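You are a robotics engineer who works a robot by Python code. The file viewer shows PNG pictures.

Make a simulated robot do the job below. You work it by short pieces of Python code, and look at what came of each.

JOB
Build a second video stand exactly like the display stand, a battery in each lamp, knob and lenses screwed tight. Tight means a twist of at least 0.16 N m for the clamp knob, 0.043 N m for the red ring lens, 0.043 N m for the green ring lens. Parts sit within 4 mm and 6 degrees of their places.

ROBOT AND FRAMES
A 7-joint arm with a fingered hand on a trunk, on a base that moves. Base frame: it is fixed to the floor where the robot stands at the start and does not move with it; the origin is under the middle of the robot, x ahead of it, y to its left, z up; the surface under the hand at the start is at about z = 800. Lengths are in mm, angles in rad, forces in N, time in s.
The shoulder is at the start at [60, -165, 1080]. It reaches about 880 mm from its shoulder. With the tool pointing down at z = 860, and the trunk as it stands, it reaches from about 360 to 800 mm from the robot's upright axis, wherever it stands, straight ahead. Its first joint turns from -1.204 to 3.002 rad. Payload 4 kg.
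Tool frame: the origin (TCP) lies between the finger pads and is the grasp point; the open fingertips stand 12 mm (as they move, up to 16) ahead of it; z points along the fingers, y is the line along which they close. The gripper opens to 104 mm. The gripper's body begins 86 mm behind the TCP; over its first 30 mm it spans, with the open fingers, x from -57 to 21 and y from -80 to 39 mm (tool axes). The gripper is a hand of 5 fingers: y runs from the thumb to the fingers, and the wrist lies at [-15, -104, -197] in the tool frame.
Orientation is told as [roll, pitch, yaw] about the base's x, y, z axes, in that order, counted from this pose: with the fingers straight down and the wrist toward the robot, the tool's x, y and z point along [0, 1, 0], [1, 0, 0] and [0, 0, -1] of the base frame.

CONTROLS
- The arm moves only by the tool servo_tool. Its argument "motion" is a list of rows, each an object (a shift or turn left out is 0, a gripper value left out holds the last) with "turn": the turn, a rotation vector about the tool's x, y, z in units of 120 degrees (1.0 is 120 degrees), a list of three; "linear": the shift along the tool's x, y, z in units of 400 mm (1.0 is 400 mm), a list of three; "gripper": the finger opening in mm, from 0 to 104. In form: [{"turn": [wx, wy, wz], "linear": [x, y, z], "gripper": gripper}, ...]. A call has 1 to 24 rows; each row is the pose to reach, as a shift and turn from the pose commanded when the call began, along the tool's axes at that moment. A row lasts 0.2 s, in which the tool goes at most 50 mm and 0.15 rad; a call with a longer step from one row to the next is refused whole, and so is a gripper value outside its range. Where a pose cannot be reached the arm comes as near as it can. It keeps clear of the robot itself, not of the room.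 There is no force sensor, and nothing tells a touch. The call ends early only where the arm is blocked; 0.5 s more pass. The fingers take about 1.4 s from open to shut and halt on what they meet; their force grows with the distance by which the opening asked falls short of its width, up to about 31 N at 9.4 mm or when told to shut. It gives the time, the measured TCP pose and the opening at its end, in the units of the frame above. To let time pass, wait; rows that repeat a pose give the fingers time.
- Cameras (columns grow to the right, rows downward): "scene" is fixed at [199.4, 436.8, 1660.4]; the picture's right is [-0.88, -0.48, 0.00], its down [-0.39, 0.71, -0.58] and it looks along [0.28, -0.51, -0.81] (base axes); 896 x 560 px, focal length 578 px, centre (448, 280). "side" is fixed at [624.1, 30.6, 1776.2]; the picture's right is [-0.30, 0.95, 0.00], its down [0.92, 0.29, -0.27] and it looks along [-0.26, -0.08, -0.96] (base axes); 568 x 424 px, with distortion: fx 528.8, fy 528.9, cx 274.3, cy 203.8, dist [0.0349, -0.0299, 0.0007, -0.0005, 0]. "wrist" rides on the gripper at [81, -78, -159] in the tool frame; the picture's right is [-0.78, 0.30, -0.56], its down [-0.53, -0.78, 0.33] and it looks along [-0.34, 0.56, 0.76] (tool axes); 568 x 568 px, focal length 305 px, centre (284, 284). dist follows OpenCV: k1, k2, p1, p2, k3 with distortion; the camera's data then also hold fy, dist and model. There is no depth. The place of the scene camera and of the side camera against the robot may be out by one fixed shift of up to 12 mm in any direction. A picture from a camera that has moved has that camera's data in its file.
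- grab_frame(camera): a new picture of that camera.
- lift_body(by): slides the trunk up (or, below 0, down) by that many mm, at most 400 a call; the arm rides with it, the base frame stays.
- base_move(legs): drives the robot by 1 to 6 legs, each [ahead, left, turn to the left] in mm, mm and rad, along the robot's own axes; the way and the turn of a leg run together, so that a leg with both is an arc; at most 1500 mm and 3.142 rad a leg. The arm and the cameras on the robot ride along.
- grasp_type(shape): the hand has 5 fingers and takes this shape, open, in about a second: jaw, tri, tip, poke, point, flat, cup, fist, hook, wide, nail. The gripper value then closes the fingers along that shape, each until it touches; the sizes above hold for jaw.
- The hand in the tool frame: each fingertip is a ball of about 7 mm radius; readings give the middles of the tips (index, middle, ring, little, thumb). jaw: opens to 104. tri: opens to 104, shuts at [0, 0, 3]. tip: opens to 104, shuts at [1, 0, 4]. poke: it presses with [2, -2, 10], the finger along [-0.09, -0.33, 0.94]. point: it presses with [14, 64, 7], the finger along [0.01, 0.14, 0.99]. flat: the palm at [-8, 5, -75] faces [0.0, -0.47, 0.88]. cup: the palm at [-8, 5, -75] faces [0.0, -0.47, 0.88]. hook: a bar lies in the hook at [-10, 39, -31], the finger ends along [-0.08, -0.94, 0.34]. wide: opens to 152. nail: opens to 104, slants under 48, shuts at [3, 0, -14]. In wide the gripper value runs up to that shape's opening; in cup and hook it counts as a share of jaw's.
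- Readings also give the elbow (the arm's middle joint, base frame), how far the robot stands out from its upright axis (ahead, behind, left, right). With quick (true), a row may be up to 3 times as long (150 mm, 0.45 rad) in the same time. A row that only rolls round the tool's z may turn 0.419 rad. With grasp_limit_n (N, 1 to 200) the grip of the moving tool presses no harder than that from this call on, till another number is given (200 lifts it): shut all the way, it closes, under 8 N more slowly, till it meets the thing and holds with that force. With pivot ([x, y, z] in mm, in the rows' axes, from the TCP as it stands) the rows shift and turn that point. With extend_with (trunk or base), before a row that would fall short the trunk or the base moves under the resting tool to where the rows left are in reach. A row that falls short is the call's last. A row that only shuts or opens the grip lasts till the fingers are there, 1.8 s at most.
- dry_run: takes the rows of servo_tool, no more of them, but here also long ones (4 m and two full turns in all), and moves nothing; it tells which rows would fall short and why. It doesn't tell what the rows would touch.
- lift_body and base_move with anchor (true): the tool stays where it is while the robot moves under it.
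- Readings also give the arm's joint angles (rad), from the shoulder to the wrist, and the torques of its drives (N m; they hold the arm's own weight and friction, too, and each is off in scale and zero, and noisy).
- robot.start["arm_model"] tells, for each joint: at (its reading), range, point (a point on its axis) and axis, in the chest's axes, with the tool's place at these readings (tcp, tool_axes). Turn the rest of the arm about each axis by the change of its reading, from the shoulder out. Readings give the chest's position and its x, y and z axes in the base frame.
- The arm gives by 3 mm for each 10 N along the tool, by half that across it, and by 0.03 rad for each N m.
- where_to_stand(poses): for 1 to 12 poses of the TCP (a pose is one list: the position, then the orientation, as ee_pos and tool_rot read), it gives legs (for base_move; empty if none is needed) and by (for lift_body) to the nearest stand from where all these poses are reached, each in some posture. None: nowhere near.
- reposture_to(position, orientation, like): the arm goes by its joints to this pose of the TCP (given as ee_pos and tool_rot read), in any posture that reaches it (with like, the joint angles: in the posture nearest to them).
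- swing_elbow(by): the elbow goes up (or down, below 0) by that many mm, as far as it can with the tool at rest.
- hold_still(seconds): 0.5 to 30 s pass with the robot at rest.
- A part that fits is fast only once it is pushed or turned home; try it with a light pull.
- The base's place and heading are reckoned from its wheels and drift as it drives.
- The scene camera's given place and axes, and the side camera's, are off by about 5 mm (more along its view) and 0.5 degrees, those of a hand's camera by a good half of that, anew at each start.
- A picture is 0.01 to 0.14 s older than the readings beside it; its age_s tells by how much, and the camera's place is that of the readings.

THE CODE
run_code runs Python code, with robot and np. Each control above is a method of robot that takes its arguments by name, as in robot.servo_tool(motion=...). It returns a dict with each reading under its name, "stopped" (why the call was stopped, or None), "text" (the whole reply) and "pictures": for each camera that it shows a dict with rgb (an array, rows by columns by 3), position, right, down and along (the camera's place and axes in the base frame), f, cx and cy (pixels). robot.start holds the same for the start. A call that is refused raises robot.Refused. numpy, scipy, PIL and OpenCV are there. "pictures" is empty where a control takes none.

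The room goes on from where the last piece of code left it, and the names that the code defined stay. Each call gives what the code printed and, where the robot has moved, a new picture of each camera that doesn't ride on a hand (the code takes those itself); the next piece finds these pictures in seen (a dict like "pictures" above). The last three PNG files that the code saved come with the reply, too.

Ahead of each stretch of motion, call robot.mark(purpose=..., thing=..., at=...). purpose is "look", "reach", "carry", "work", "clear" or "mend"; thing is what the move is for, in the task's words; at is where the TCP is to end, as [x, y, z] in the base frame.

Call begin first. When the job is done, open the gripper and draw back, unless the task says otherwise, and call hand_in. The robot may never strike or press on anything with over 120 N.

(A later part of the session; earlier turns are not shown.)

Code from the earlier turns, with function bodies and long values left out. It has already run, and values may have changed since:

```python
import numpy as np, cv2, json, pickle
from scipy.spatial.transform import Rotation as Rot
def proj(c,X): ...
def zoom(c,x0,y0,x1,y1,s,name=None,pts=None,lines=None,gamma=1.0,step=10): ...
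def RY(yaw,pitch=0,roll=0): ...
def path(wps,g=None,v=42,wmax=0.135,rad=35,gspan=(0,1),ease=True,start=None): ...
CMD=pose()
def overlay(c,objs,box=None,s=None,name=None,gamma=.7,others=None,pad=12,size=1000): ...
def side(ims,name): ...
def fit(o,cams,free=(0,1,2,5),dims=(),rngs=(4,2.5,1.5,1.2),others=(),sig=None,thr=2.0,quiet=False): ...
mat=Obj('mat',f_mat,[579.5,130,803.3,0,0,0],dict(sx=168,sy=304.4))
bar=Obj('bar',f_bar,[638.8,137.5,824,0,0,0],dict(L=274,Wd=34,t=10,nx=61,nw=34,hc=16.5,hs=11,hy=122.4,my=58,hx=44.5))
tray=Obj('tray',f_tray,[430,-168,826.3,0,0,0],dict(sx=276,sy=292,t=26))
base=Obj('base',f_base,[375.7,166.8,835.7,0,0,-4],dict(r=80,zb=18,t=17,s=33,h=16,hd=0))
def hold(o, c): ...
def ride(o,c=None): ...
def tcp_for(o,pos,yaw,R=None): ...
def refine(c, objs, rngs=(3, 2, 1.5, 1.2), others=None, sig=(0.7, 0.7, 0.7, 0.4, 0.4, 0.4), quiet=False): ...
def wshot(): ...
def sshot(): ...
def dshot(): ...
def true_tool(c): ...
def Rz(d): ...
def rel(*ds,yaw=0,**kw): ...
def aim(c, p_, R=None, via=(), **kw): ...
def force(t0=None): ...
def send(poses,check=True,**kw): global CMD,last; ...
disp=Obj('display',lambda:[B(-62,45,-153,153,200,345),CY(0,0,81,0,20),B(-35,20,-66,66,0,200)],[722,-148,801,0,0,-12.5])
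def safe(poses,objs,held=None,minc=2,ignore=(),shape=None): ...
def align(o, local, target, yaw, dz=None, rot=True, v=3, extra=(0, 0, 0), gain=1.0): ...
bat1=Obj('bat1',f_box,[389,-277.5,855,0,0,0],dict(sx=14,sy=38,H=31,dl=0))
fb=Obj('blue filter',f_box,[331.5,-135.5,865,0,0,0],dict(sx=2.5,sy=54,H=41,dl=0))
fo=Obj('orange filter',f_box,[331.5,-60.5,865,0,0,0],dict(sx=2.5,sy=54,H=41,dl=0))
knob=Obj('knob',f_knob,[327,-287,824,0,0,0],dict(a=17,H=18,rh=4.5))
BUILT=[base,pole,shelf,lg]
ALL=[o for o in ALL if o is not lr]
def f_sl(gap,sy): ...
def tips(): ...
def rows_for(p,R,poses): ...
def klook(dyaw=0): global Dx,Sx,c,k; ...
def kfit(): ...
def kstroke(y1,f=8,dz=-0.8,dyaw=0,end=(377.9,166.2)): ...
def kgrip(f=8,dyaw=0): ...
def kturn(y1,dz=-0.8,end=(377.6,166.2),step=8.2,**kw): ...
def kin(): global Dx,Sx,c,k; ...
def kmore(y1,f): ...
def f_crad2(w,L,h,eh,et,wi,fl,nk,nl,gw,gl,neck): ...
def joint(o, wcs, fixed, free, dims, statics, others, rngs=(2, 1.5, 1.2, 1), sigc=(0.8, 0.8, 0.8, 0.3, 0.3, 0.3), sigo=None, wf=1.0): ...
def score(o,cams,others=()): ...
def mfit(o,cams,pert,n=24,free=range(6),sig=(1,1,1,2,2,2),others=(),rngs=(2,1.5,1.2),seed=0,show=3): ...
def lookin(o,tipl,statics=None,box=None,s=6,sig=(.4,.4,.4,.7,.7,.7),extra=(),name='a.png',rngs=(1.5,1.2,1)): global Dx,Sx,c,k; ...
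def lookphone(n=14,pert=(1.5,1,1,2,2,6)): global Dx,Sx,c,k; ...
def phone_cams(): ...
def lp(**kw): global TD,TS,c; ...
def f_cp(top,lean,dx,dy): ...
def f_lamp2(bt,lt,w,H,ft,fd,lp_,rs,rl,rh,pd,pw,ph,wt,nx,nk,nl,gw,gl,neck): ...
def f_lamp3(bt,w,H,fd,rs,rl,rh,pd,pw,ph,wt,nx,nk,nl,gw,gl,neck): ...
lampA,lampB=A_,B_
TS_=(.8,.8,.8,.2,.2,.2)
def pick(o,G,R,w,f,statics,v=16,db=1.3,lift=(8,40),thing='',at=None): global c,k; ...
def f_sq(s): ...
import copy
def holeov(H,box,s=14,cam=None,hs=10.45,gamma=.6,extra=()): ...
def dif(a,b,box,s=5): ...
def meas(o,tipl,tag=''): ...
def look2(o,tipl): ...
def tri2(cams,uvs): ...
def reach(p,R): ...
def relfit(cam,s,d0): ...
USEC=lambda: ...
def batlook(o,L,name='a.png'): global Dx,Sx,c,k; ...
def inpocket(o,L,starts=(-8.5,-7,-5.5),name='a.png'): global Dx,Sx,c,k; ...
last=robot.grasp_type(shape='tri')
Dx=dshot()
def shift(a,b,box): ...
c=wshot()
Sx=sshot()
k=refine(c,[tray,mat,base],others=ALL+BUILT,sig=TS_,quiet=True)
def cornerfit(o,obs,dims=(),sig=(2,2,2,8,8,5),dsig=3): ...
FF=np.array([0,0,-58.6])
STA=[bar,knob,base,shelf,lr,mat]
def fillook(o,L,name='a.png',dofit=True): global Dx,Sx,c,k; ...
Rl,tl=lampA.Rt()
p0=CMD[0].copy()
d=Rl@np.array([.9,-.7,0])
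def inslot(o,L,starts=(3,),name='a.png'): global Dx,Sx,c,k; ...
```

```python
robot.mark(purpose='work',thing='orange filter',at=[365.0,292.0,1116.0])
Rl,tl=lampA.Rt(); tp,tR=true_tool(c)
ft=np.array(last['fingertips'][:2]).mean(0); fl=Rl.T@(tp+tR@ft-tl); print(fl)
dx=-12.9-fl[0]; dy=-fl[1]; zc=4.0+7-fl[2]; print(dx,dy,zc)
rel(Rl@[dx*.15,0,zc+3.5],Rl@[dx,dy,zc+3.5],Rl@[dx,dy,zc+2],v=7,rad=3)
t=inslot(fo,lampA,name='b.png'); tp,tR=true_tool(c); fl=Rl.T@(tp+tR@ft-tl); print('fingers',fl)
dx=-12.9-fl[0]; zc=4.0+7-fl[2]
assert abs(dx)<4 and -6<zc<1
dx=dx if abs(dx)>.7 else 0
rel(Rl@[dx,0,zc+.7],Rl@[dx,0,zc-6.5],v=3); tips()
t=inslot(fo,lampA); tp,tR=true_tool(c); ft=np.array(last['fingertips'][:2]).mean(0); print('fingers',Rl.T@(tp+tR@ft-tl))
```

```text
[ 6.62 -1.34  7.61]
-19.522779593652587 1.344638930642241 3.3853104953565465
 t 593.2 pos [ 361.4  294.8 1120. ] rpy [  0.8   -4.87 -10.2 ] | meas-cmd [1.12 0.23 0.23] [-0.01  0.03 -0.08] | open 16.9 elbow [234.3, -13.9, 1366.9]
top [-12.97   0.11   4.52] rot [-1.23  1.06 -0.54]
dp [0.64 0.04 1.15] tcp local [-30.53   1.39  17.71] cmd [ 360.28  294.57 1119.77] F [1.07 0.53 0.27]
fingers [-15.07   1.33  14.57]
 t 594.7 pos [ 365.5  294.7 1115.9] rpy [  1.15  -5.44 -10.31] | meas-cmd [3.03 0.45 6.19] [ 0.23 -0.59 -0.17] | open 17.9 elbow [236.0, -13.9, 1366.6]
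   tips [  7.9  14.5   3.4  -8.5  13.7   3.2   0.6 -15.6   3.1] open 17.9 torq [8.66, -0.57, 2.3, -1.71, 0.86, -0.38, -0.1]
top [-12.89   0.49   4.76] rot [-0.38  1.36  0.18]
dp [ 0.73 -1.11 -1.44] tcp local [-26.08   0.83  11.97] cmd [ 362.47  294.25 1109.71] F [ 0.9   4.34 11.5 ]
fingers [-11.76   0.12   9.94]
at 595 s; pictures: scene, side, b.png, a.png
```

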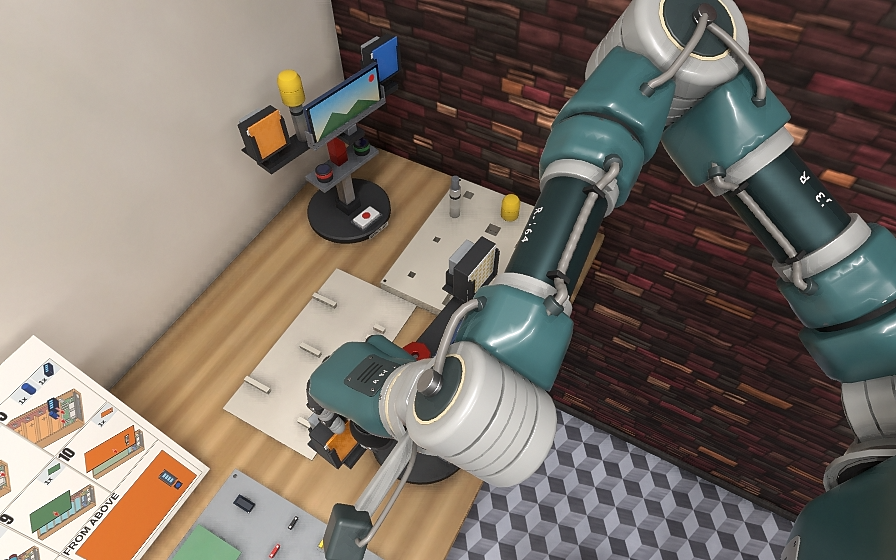

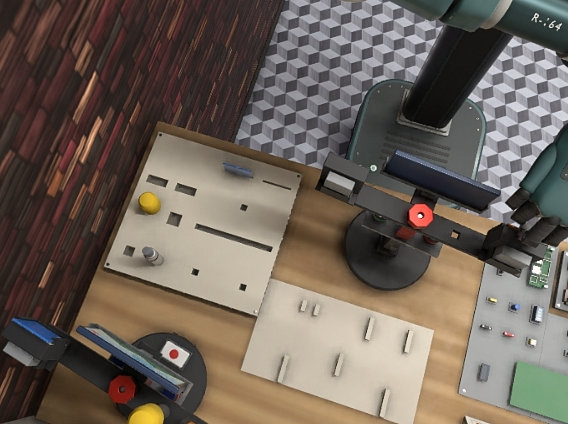

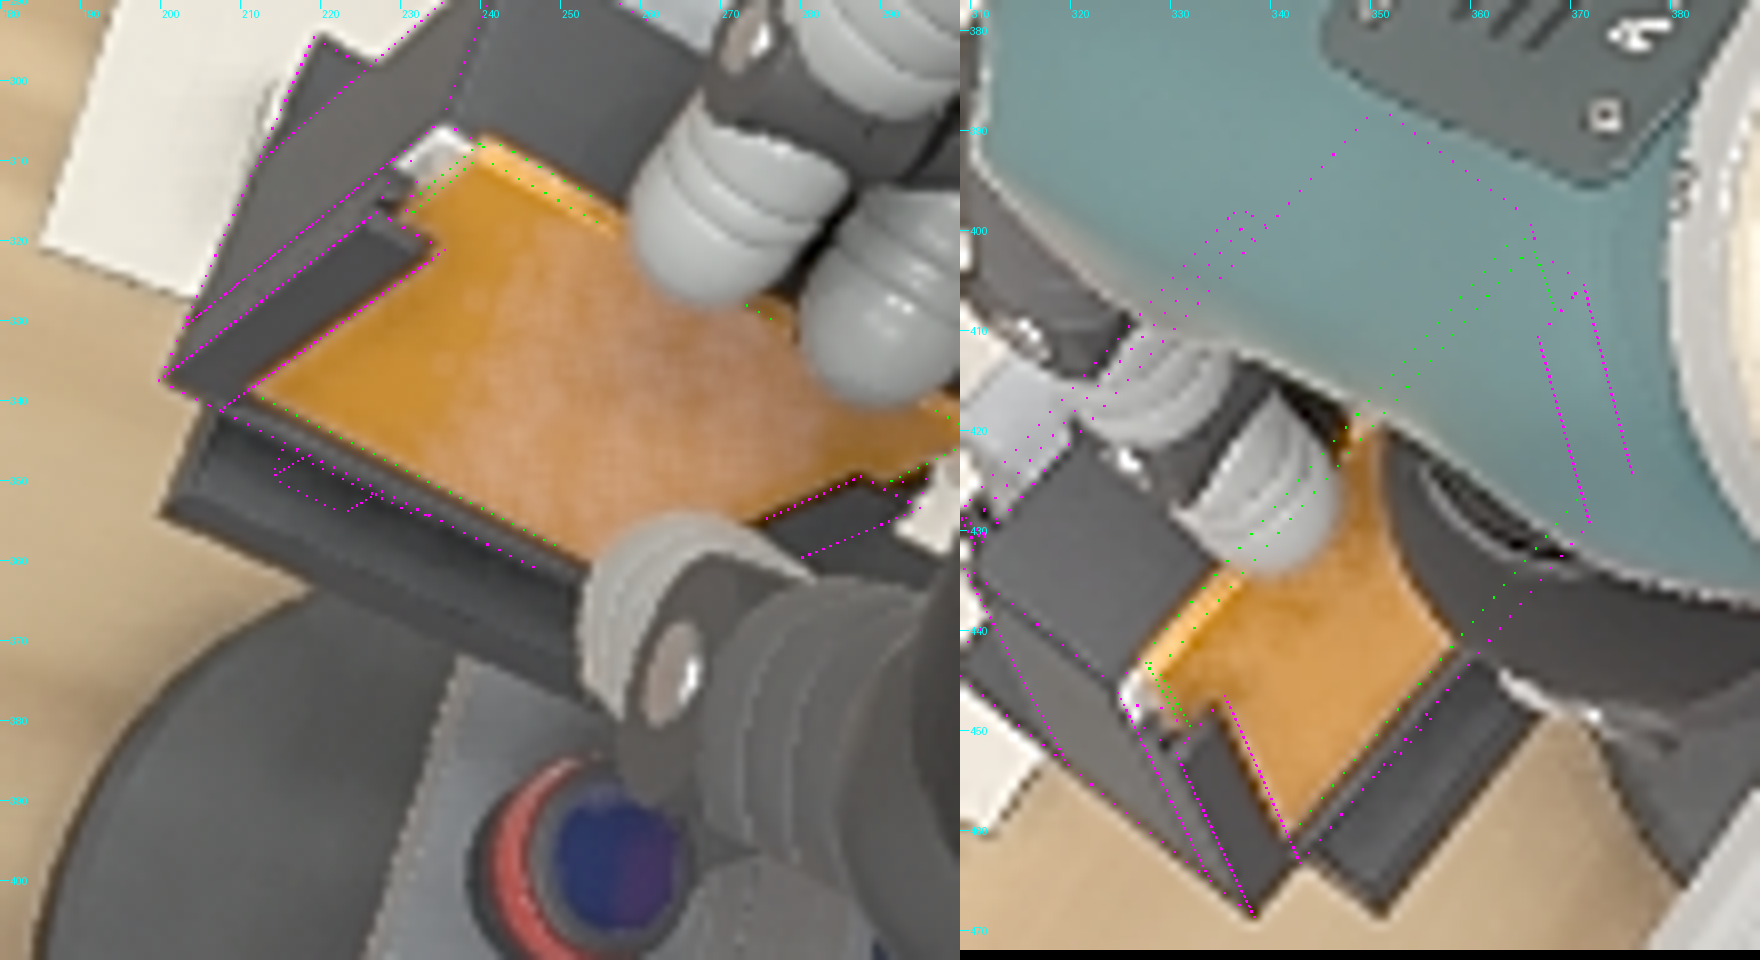

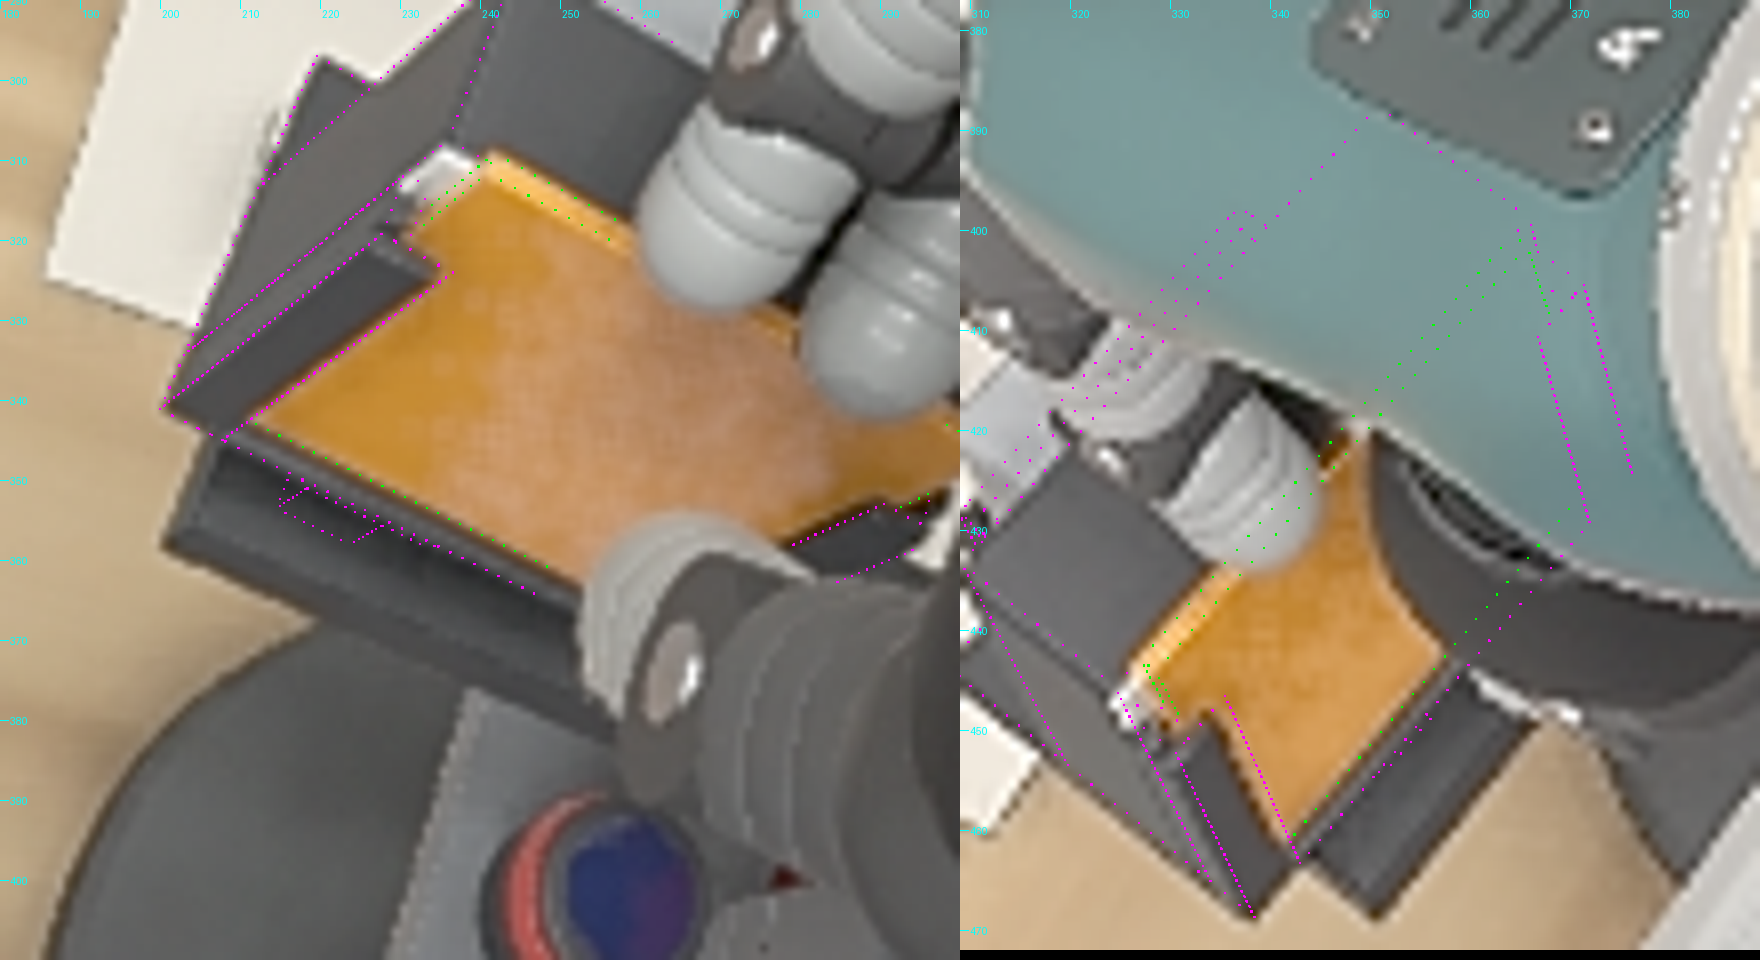

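```python
fo.set(lampA.Rt()[0],lampA.w([-12.9,0,4.2])); BUILT.append(fo)
Rg=RY(0)
ps=path([(CMD[0]+[0,0,42],CMD[1]),(np.array([395,180,1165.]),RY(-6,-2)),(np.array([385,-40,1155.]),Rg),(np.array([340,-128,1020.]),Rg),(np.array([331,-136,945.]),Rg),(np.array([331,-136,893.]),Rg)],g=26,gspan=(.15,.6),v=40,rad=25)
safe(ps[2:],ALL+BUILT+[disp],minc=10)
robot.mark(purpose='reach',thing='blue filter',at=[332.0,-136.0,864.5])
send(ps); tips()
c=wshot(); Sx=sshot(); Sx['cam']='scene'; Dx=dshot(); Dx['cam']='side'
k=refine(c,[tray,mat,base],others=ALL+BUILT,sig=TS_); print(true_tool(c)[0],CMD[0])
fb.dims.update(sx=2.0,sy=53.06,H=41.5); fb.pose[:]=[331.8,-135.4,866.3,0,0,0]
fit(fb,[k,Sx],free=range(6),rngs=(2,1.5,1.2,1),sig=[1,1,1,.5,2,1],others=[fb])
f2=copy.deepcopy(fo); f2.dims.update(sx=2.2,sy=54,H=58); f2.set(lampA.Rt()[0],lampA.w([-12.4,0,3])); fit(f2,[Sx],free=[2],rngs=(2,1.5,1.2,1),sig=[3],others=[lampA,bat1,f2],quiet=True); print('orange as measured on the display',f2.pose[2]-lampA.pose[2])
side([overlay(k,[fb],(190,320,290,385),10),zoom(Sx,295,380,385,475,9,gamma=.6)],'a.png')
```

```text
16 rows; clearance {'lampA': (13.1, 'tip', 0), 'bat1': (23.6, 'tip', 0), 'orange filter': (11.9, 'tip', 0), 'phone': (21.6, 'th', 0), 'blue filter': (23.4, 'tip', 15)}
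   tips [  7.8  19.8   4.   -8.   19.6   3.7   0.2 -21.1   3.1] open 24.2 torq [5.99, -2.06, 7.95, 0.44, -0.37, 0.47, 0.19]
dp [-0.13 -0.25 -1.04  0.    0.    0.02] [('tray', 180), ('mat', 52)]
[ 331.61 -137.62  891.44] [ 331. -136.  893.]
blue filter [ 331.79 -135.07  864.89   -0.82    0.32   -0.27] {'sx': 2.0, 'sy': 53.06, 'H': 41.5, 'dl': 0.0} sd [0.25 0.23 0.63 0.59 0.16 0.27] [('wr', 166, 0.09), ('sc', 96, 0.2)]
orange as measured on the display 2.4460576627755017
at 599 s; pictures: scene, side, a.png
```

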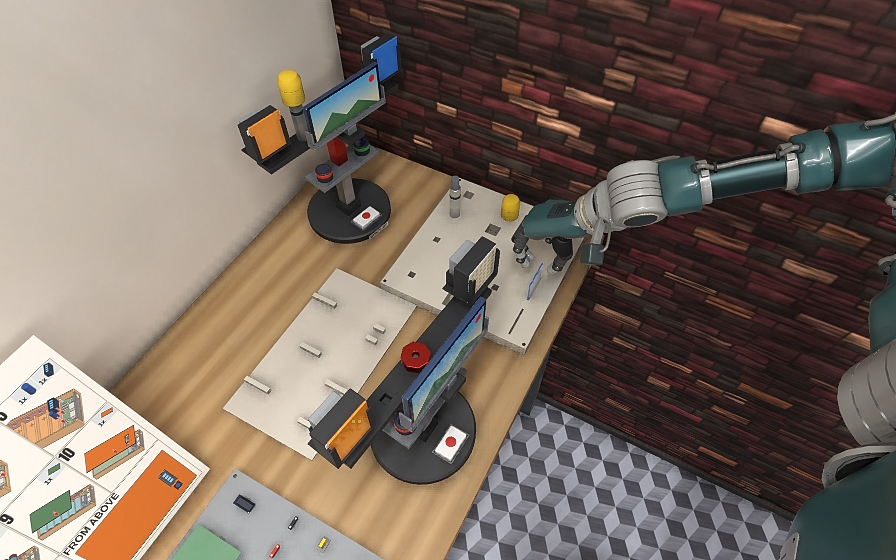

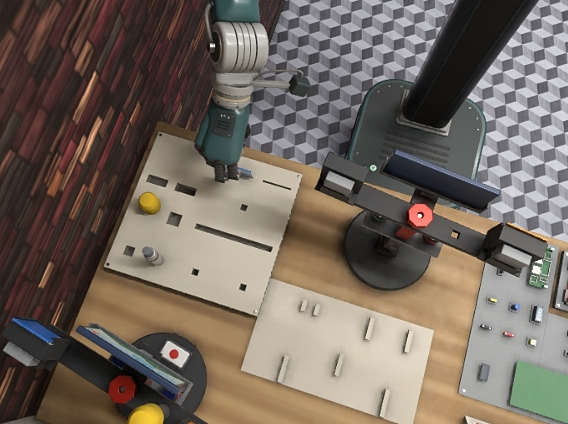

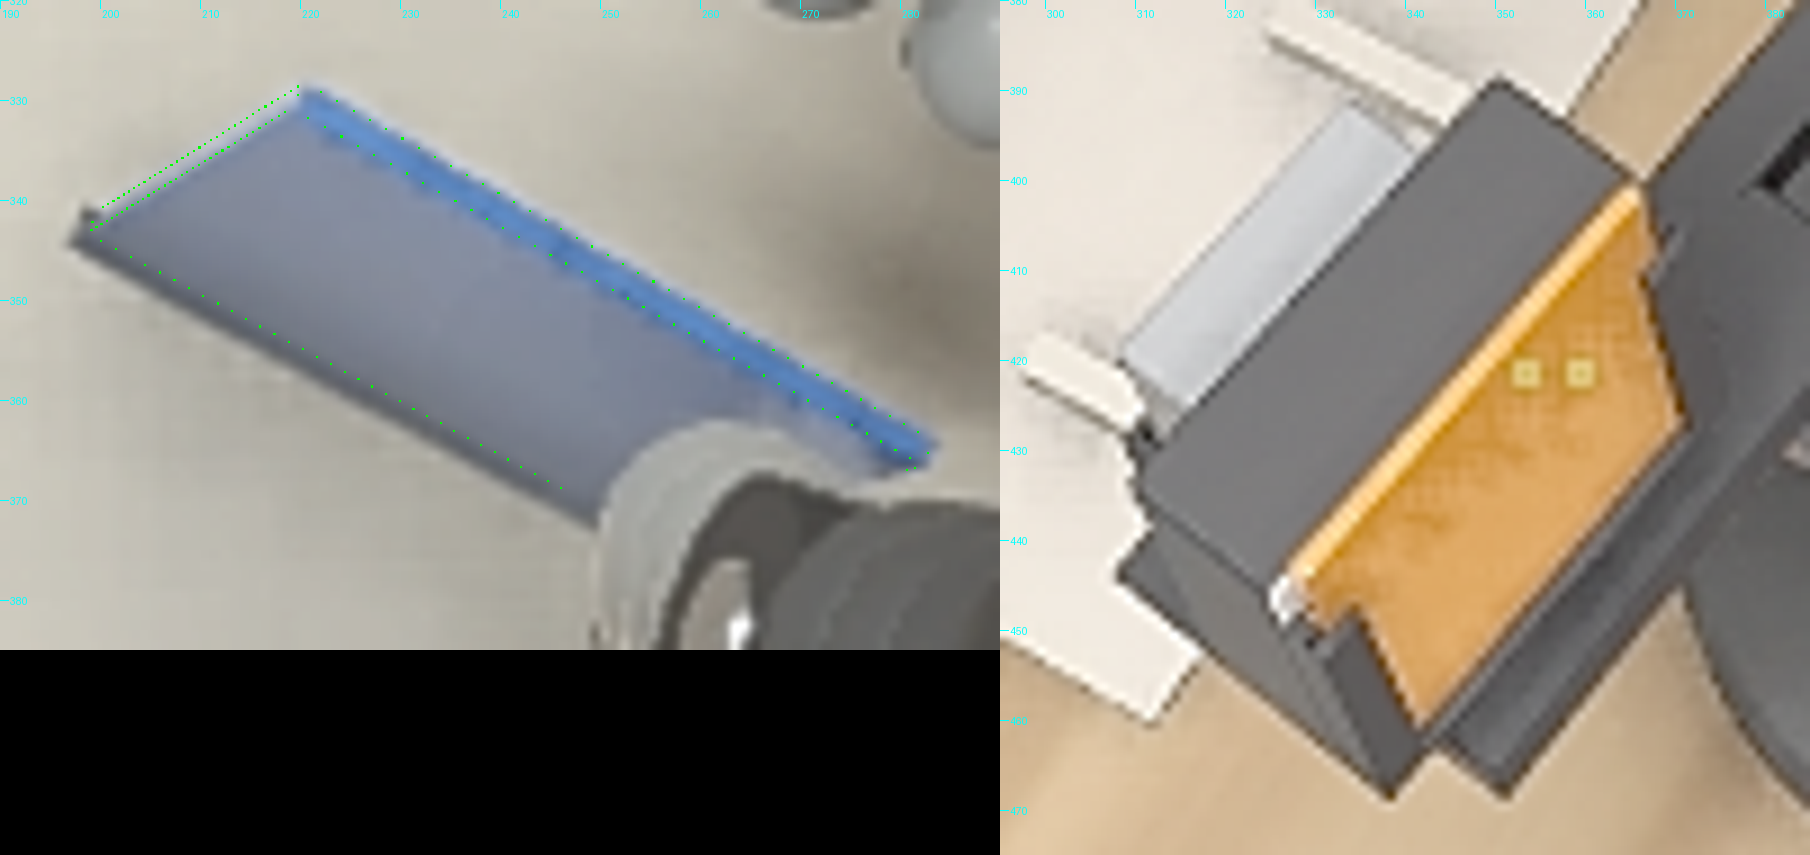

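```python
fb.pose[:]=[331.8,-135.3,866.0,0,0,0]
ALL.remove(fb)
G1=np.array([333.0,-135.3,864.3])
aim(c,G1,RY(0),via=[(G1+[0,0,12],RY(0))],v=10)
c=wshot(); k=refine(c,[tray,mat],others=ALL+BUILT,sig=TS_); tt=true_tool(c); d=G1-tt[0]; print('left',d)
assert np.linalg.norm(d)<4
p=CMD[0]+(d if np.linalg.norm(d)>.8 else 0)
send([(p,CMD[1],14),(p,CMD[1],0)],grasp_limit_n=10); tips()
robot.mark(purpose='carry',thing='blue filter',at=[353.0,48.0,1114.0])
rel((0,0,8),(0,0,42),v=11); tips()
c=wshot(); Sx=sshot(); Sx['cam']='scene'; k=refine(c,[tray,mat],others=ALL+BUILT,sig=TS_,quiet=True); fb.dims['H']=58.6; fb.inhand=fo.inhand; ride(fb,c)
u=np.round(np.array(proj(Sx,fb.w([0,0,-25]))).ravel()).astype(int)
side([overlay(k,[fb],(190,300,310,400),8),overlay(Sx,[fb],(u[0]-25,u[1]-35,u[0]+25,u[1]+35),12)],'a.png')
```

```text
t 599.9 pos [ 332.  -135.5  866. ] rpy [ 0.23  0.29 -0.17] | meas-cmd [-0.39 -1.82  0.14] [ 0.43  0.58 -0.29] | open 24.2 elbow [-41.6, -248.0, 1212.7]
dp [0.51 0.02 0.51 0.01 0.   0.07] [('tray', 175), ('mat', 48)]
left [ 0.53 -0.4  -1.41]
   tips [ 8.6  4.9  4.5 -9.   4.8  4.  -0.7 -9.1  3.4] open 0.0 torq [5.9, -2.08, 7.3, -0.1, -0.39, 0.55, 0.2]
 t 602.5 pos [ 334.8 -134.3  906.8] rpy [ 0.23  0.17 -0.17] | meas-cmd [ 1.88 -0.22  0.35] [ 0.43  0.46 -0.29] | open 0.0 elbow [-54.4, -244.3, 1209.2]
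   tips [ 8.6  4.9  4.5 -9.5  4.5  3.7 -0.5 -7.6  2.1] open 0.0 torq [6.01, -2.33, 7.94, 0.06, -0.18, 0.46, 0.12]
at 603 s; pictures: scene, side, a.png
```

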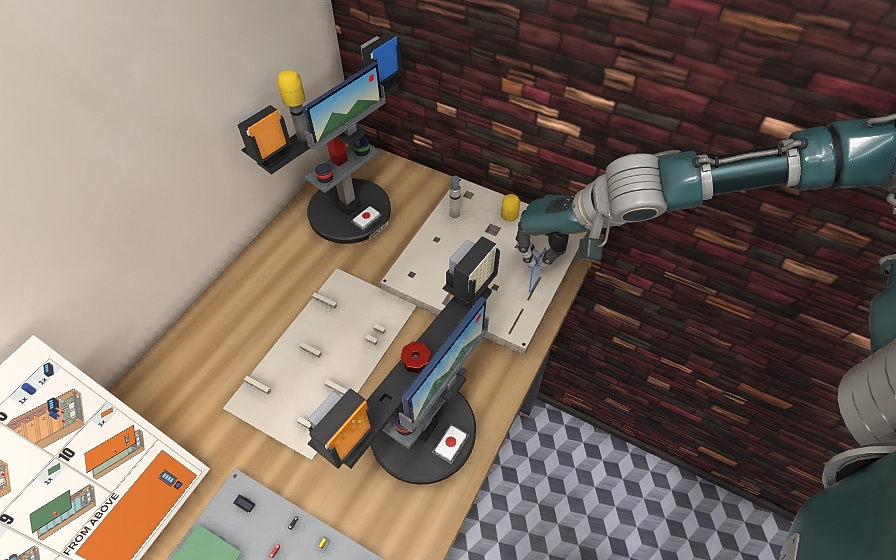

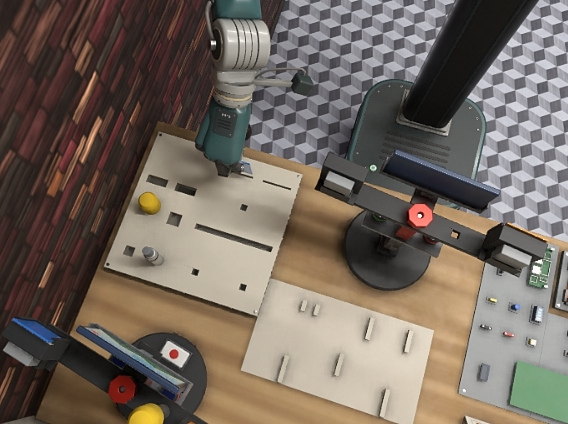

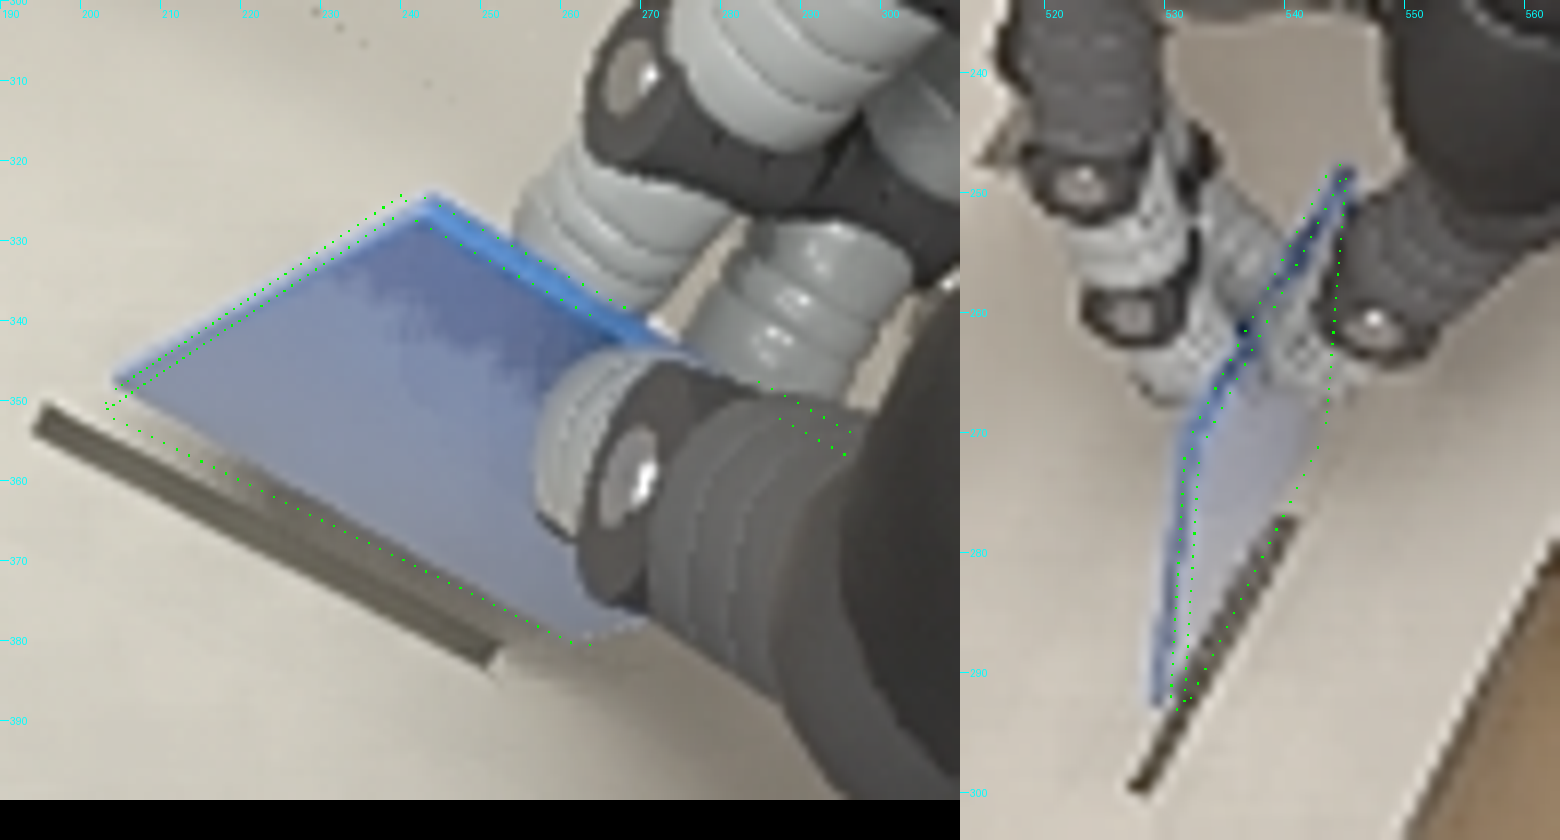

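```python
cornerfit(fb,[(k,(-1,1,0),(241.3,326.8)),(k,(1,1,0),(243.7,324)),(k,(-1,1,1),(203.7,347.8)),(k,(-1,-1,1),(262.5,379.7)),(Sx,(0,1,0),(532,269.5)),(Sx,(0,-1,0),(545,248)),(Sx,(0,1,1),(529.3,293))])
fit(fb,[k,Sx],free=range(6),rngs=(1.5,1.2,1),sig=[.7,.7,.7,1,1,1],others=[fb]); hold(fb,c)
lampB.pose=np.array([363.5,47.0,1103.3,0.1,-.3,-7.1])
pk=lampB.w([-13.7,0,5]); print(pk)
P,R=tcp_for(fb,[pk[0],pk[1],pk[2]+58.6],-7.1)
tp,tR=true_tool(c); eR=tR@c['cmd'][1].T
e=np.array([2.2,-1,-.5]); Pc=P-e; Rc=eR.T@R; print(Pc)
ps=path([(np.array([350,-100,1040.]),CMD[1]),(np.array([362,-55,1178.]),Rz(3)@Rc),(Pc+[2,-22,17],Rc),(Pc,Rc)],v=34,rad=25)
safe(ps[:-3],ALL+BUILT+[disp],held=fb,minc=10); safe(ps,ALL+BUILT+[disp],held=fb,minc=4)
send(ps); TQ0=np.array(last['joint torques']); print(last['elbow'])
STA=[bar,knob,base,tray,mat]; USEC=lambda:[Sx]
fillook(fb,lampB)
```

```text
[ 332.73 -134.41  907.05    0.69    2.81    0.02] {'sx': 2.0, 'sy': 53.06, 'H': 58.6, 'dl': 0} [ 0.8 -0.1 -0.4 -0.2  0.2  0.2 -0.3 -0.3  0.4  1.3  0.4 -0.1  0.2 -0.4]
blue filter [ 332.98 -134.95  905.73    1.53    3.04   -0.44] {'sx': 2.0, 'sy': 53.06, 'H': 58.6, 'dl': 0.0} sd [0.27 0.25 0.62 0.31 0.16 0.31] [('wr', 118, 0.14), ('sc', 111, 0.19)]
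in hand blue filter [-1.5  -2.17 -1.14] [ 1.33  2.75 -0.28]
[ 349.88   48.69 1108.23]
[ 350.06   50.89 1166.25]
10 rows; clearance {'wall': (22.9, 'elbow', 2)}
13 rows; clearance {'wall': (22.9, 'elbow', 2), 'lampB': (6.9, 'held', 12)}
[77.3, -214.9, 1291.9]
dp [ 0.58 -0.63 -0.41] top [-11.9    2.    63.43] foot [-11.6    1.35   4.83] rot [-0.64 -0.3   0.21] inhand [-1.48 -2.16 -1.22] 
 tcp [ 353.97   51.56 1165.53] cmd [ 350.06   50.89 1166.25] F [-0. -0. -0.]
   tips [ 8.6  4.9  4.5 -9.1  5.1  4.7 -0.5 -7.6  2.1] open 0.0 torq [9.5, -5.23, 7.21, -3.3, -0.63, 0.31, 0.11]
at 606 s; pictures: scene, side, a.png, b.png
```

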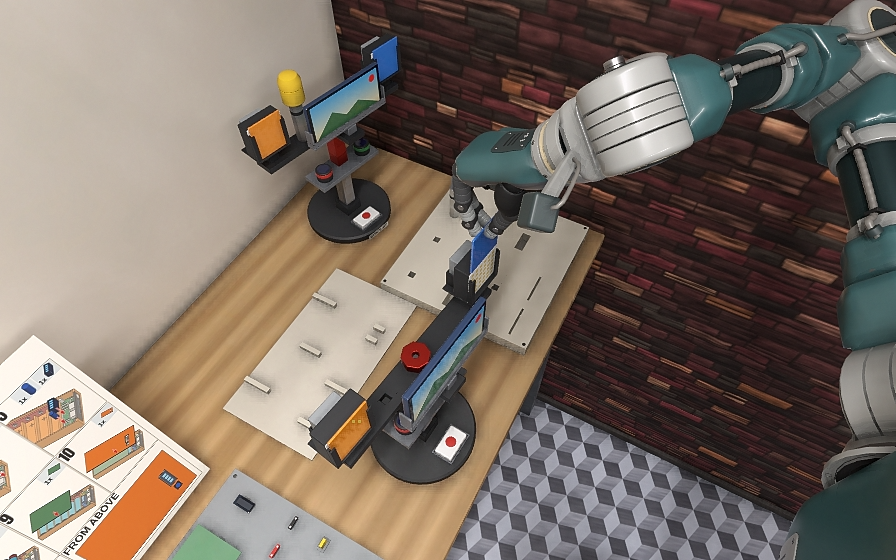

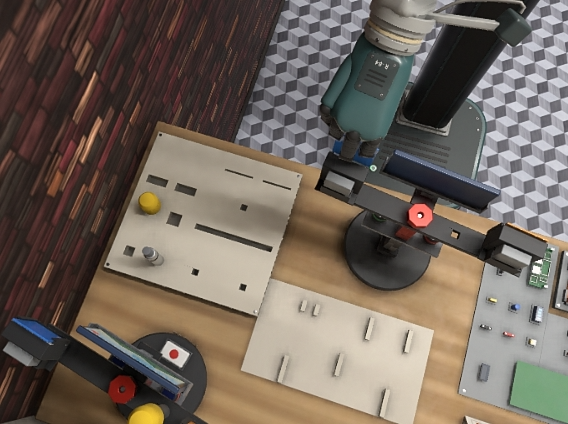

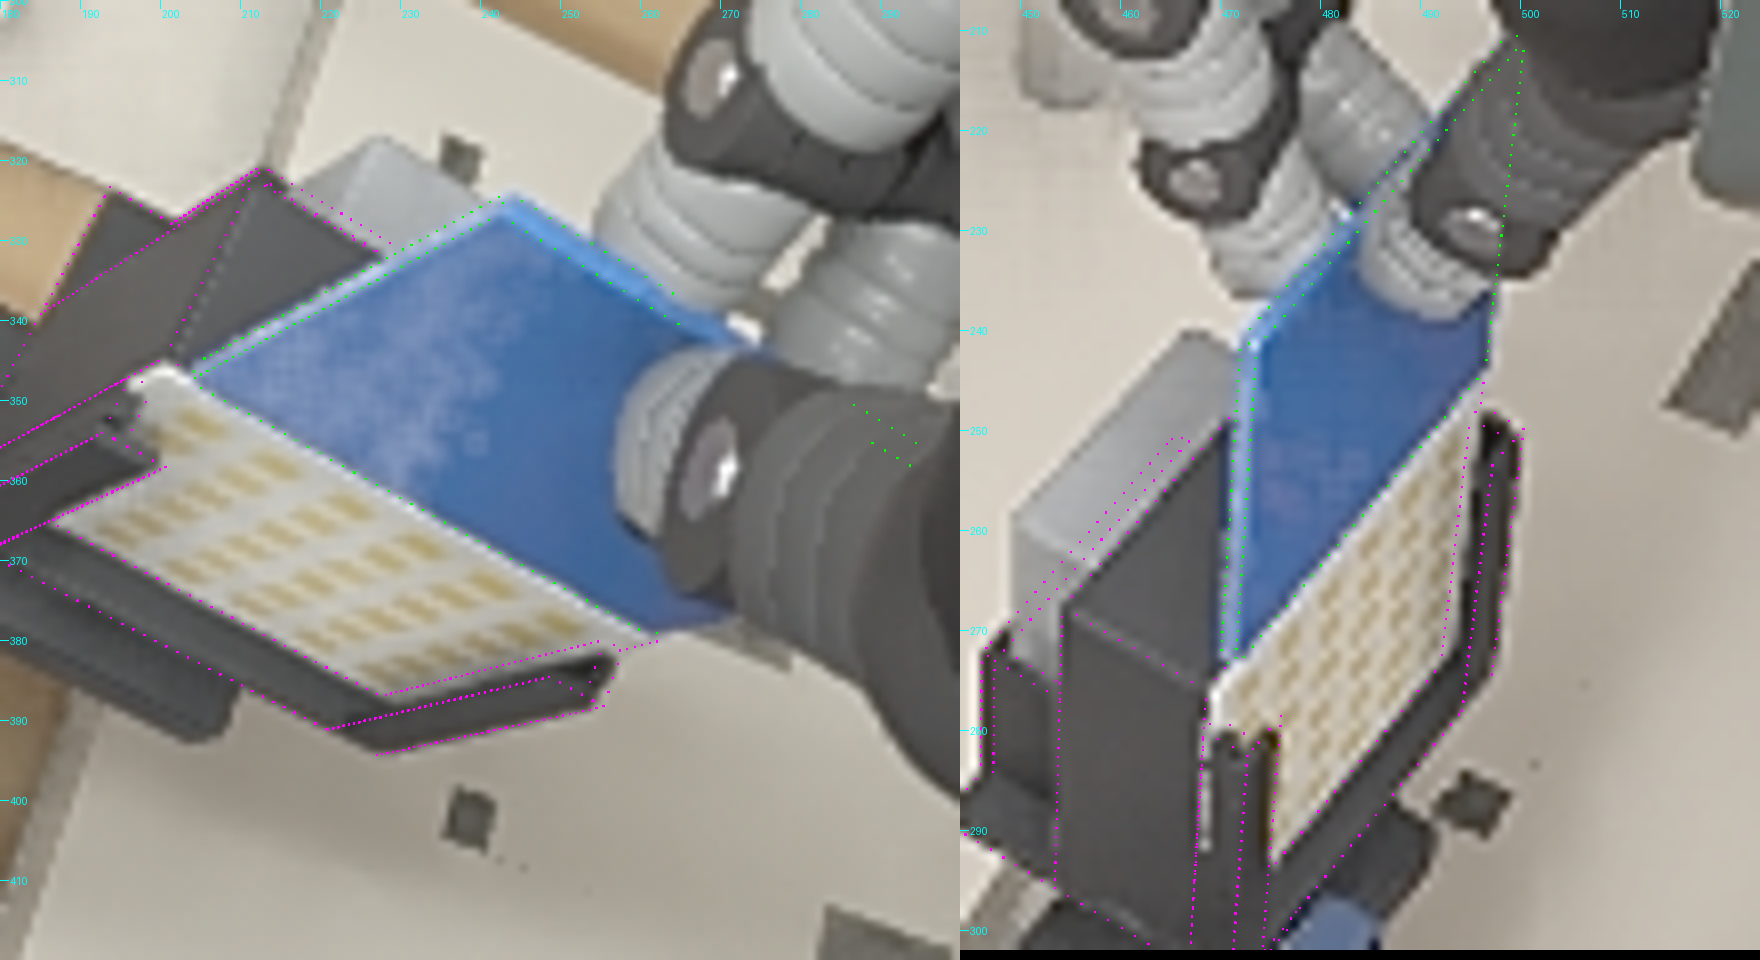

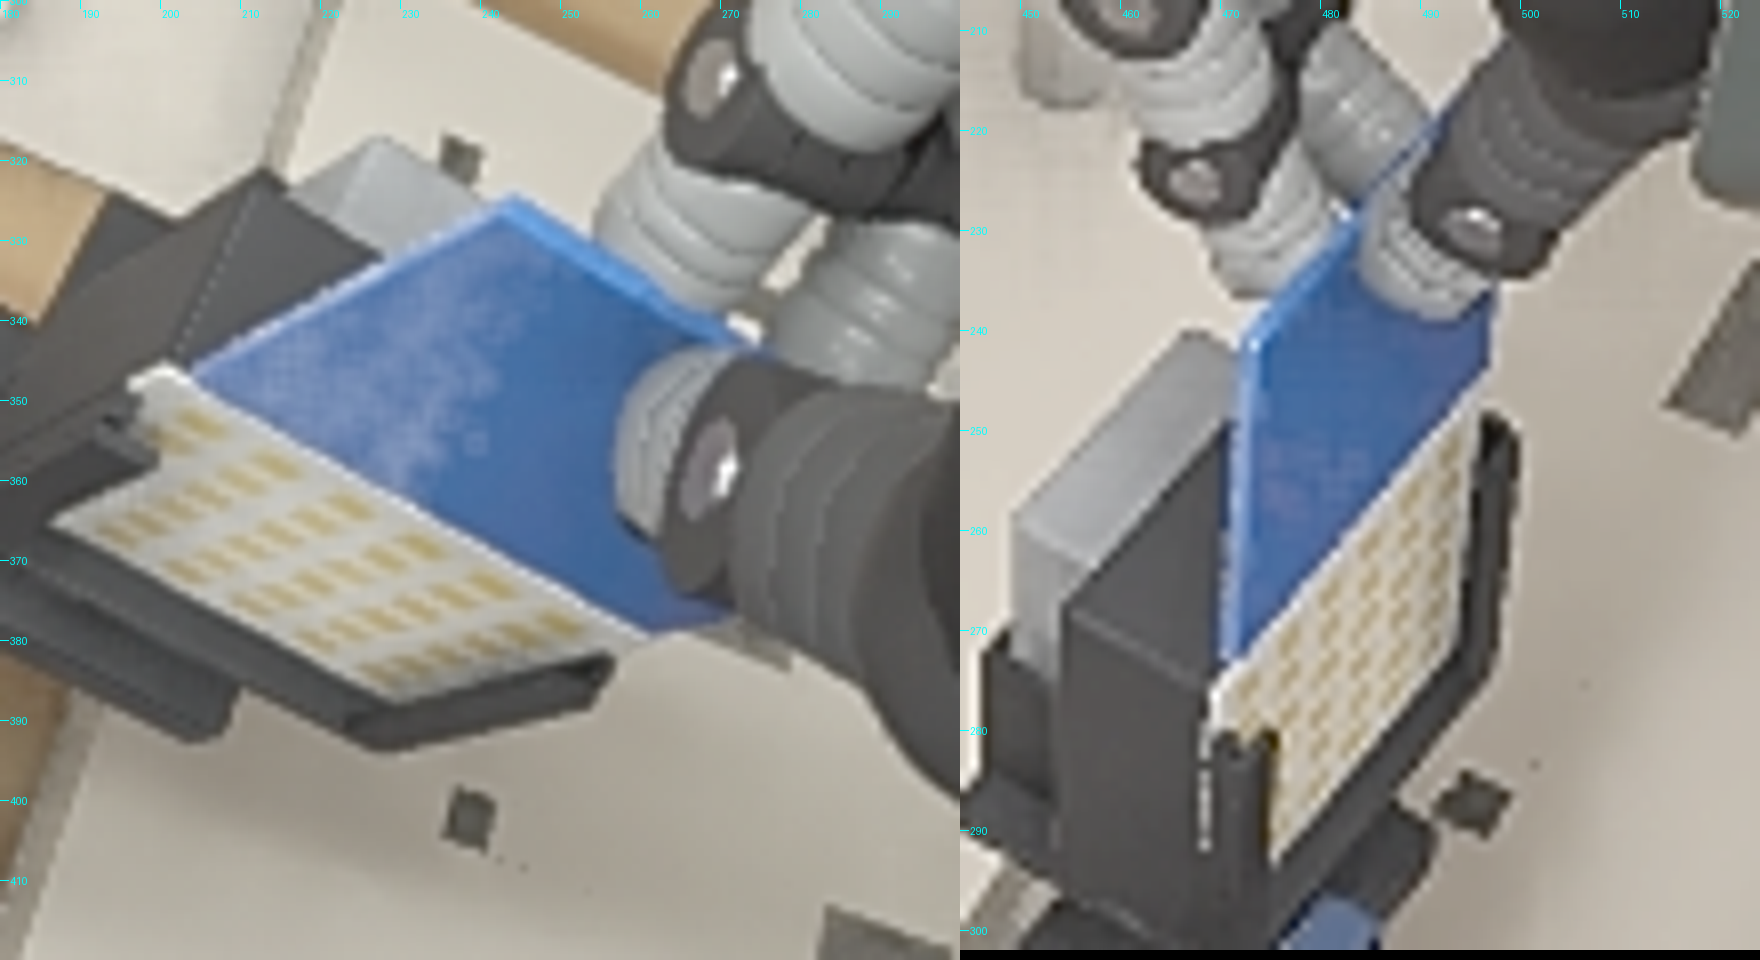

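```python
hold(fb,c)
align(fb,FF,lampB.w([-14.2,0.0,-5]),-7.1,[-1.5,-8.6],v=3)
fillook(fb,lampB)
```

```text
in hand blue filter [-1.48 -2.16 -1.22] [ 1.05  2.49 -0.16]
correct [-2.16 -1.62 -0.  ] [ 0.61  0.53 -0.21]
 t 606.9 pos [ 348.3   48.  1155.6] rpy [-0.8  -2.52 -6.82] | meas-cmd [ 0.4  -1.27 -2.05] [ 0.35  0.2  -0.11] | open 0.0 elbow [75.9, -218.2, 1283.2]
dp [ 1.74  0.12 -0.4 ] top [-15.44  -1.37  54.03] foot [-16.05  -0.81  -4.56] rot [0.55 0.6  0.96] inhand [-1.56 -2.46 -2.02] 
 tcp [ 350.43   48.72 1155.31] cmd [ 347.9    49.27 1157.65] F [-0.26  0.26  0.97]
   tips [ 8.4  3.8  3.6 -9.1  5.1  4.7 -0.5 -8.   2.5] open 0.0 torq [9.07, -5.06, 6.91, -3.17, -0.79, 0.3, 0.11]
at 607 s; pictures: scene, side, a.png, b.png
```

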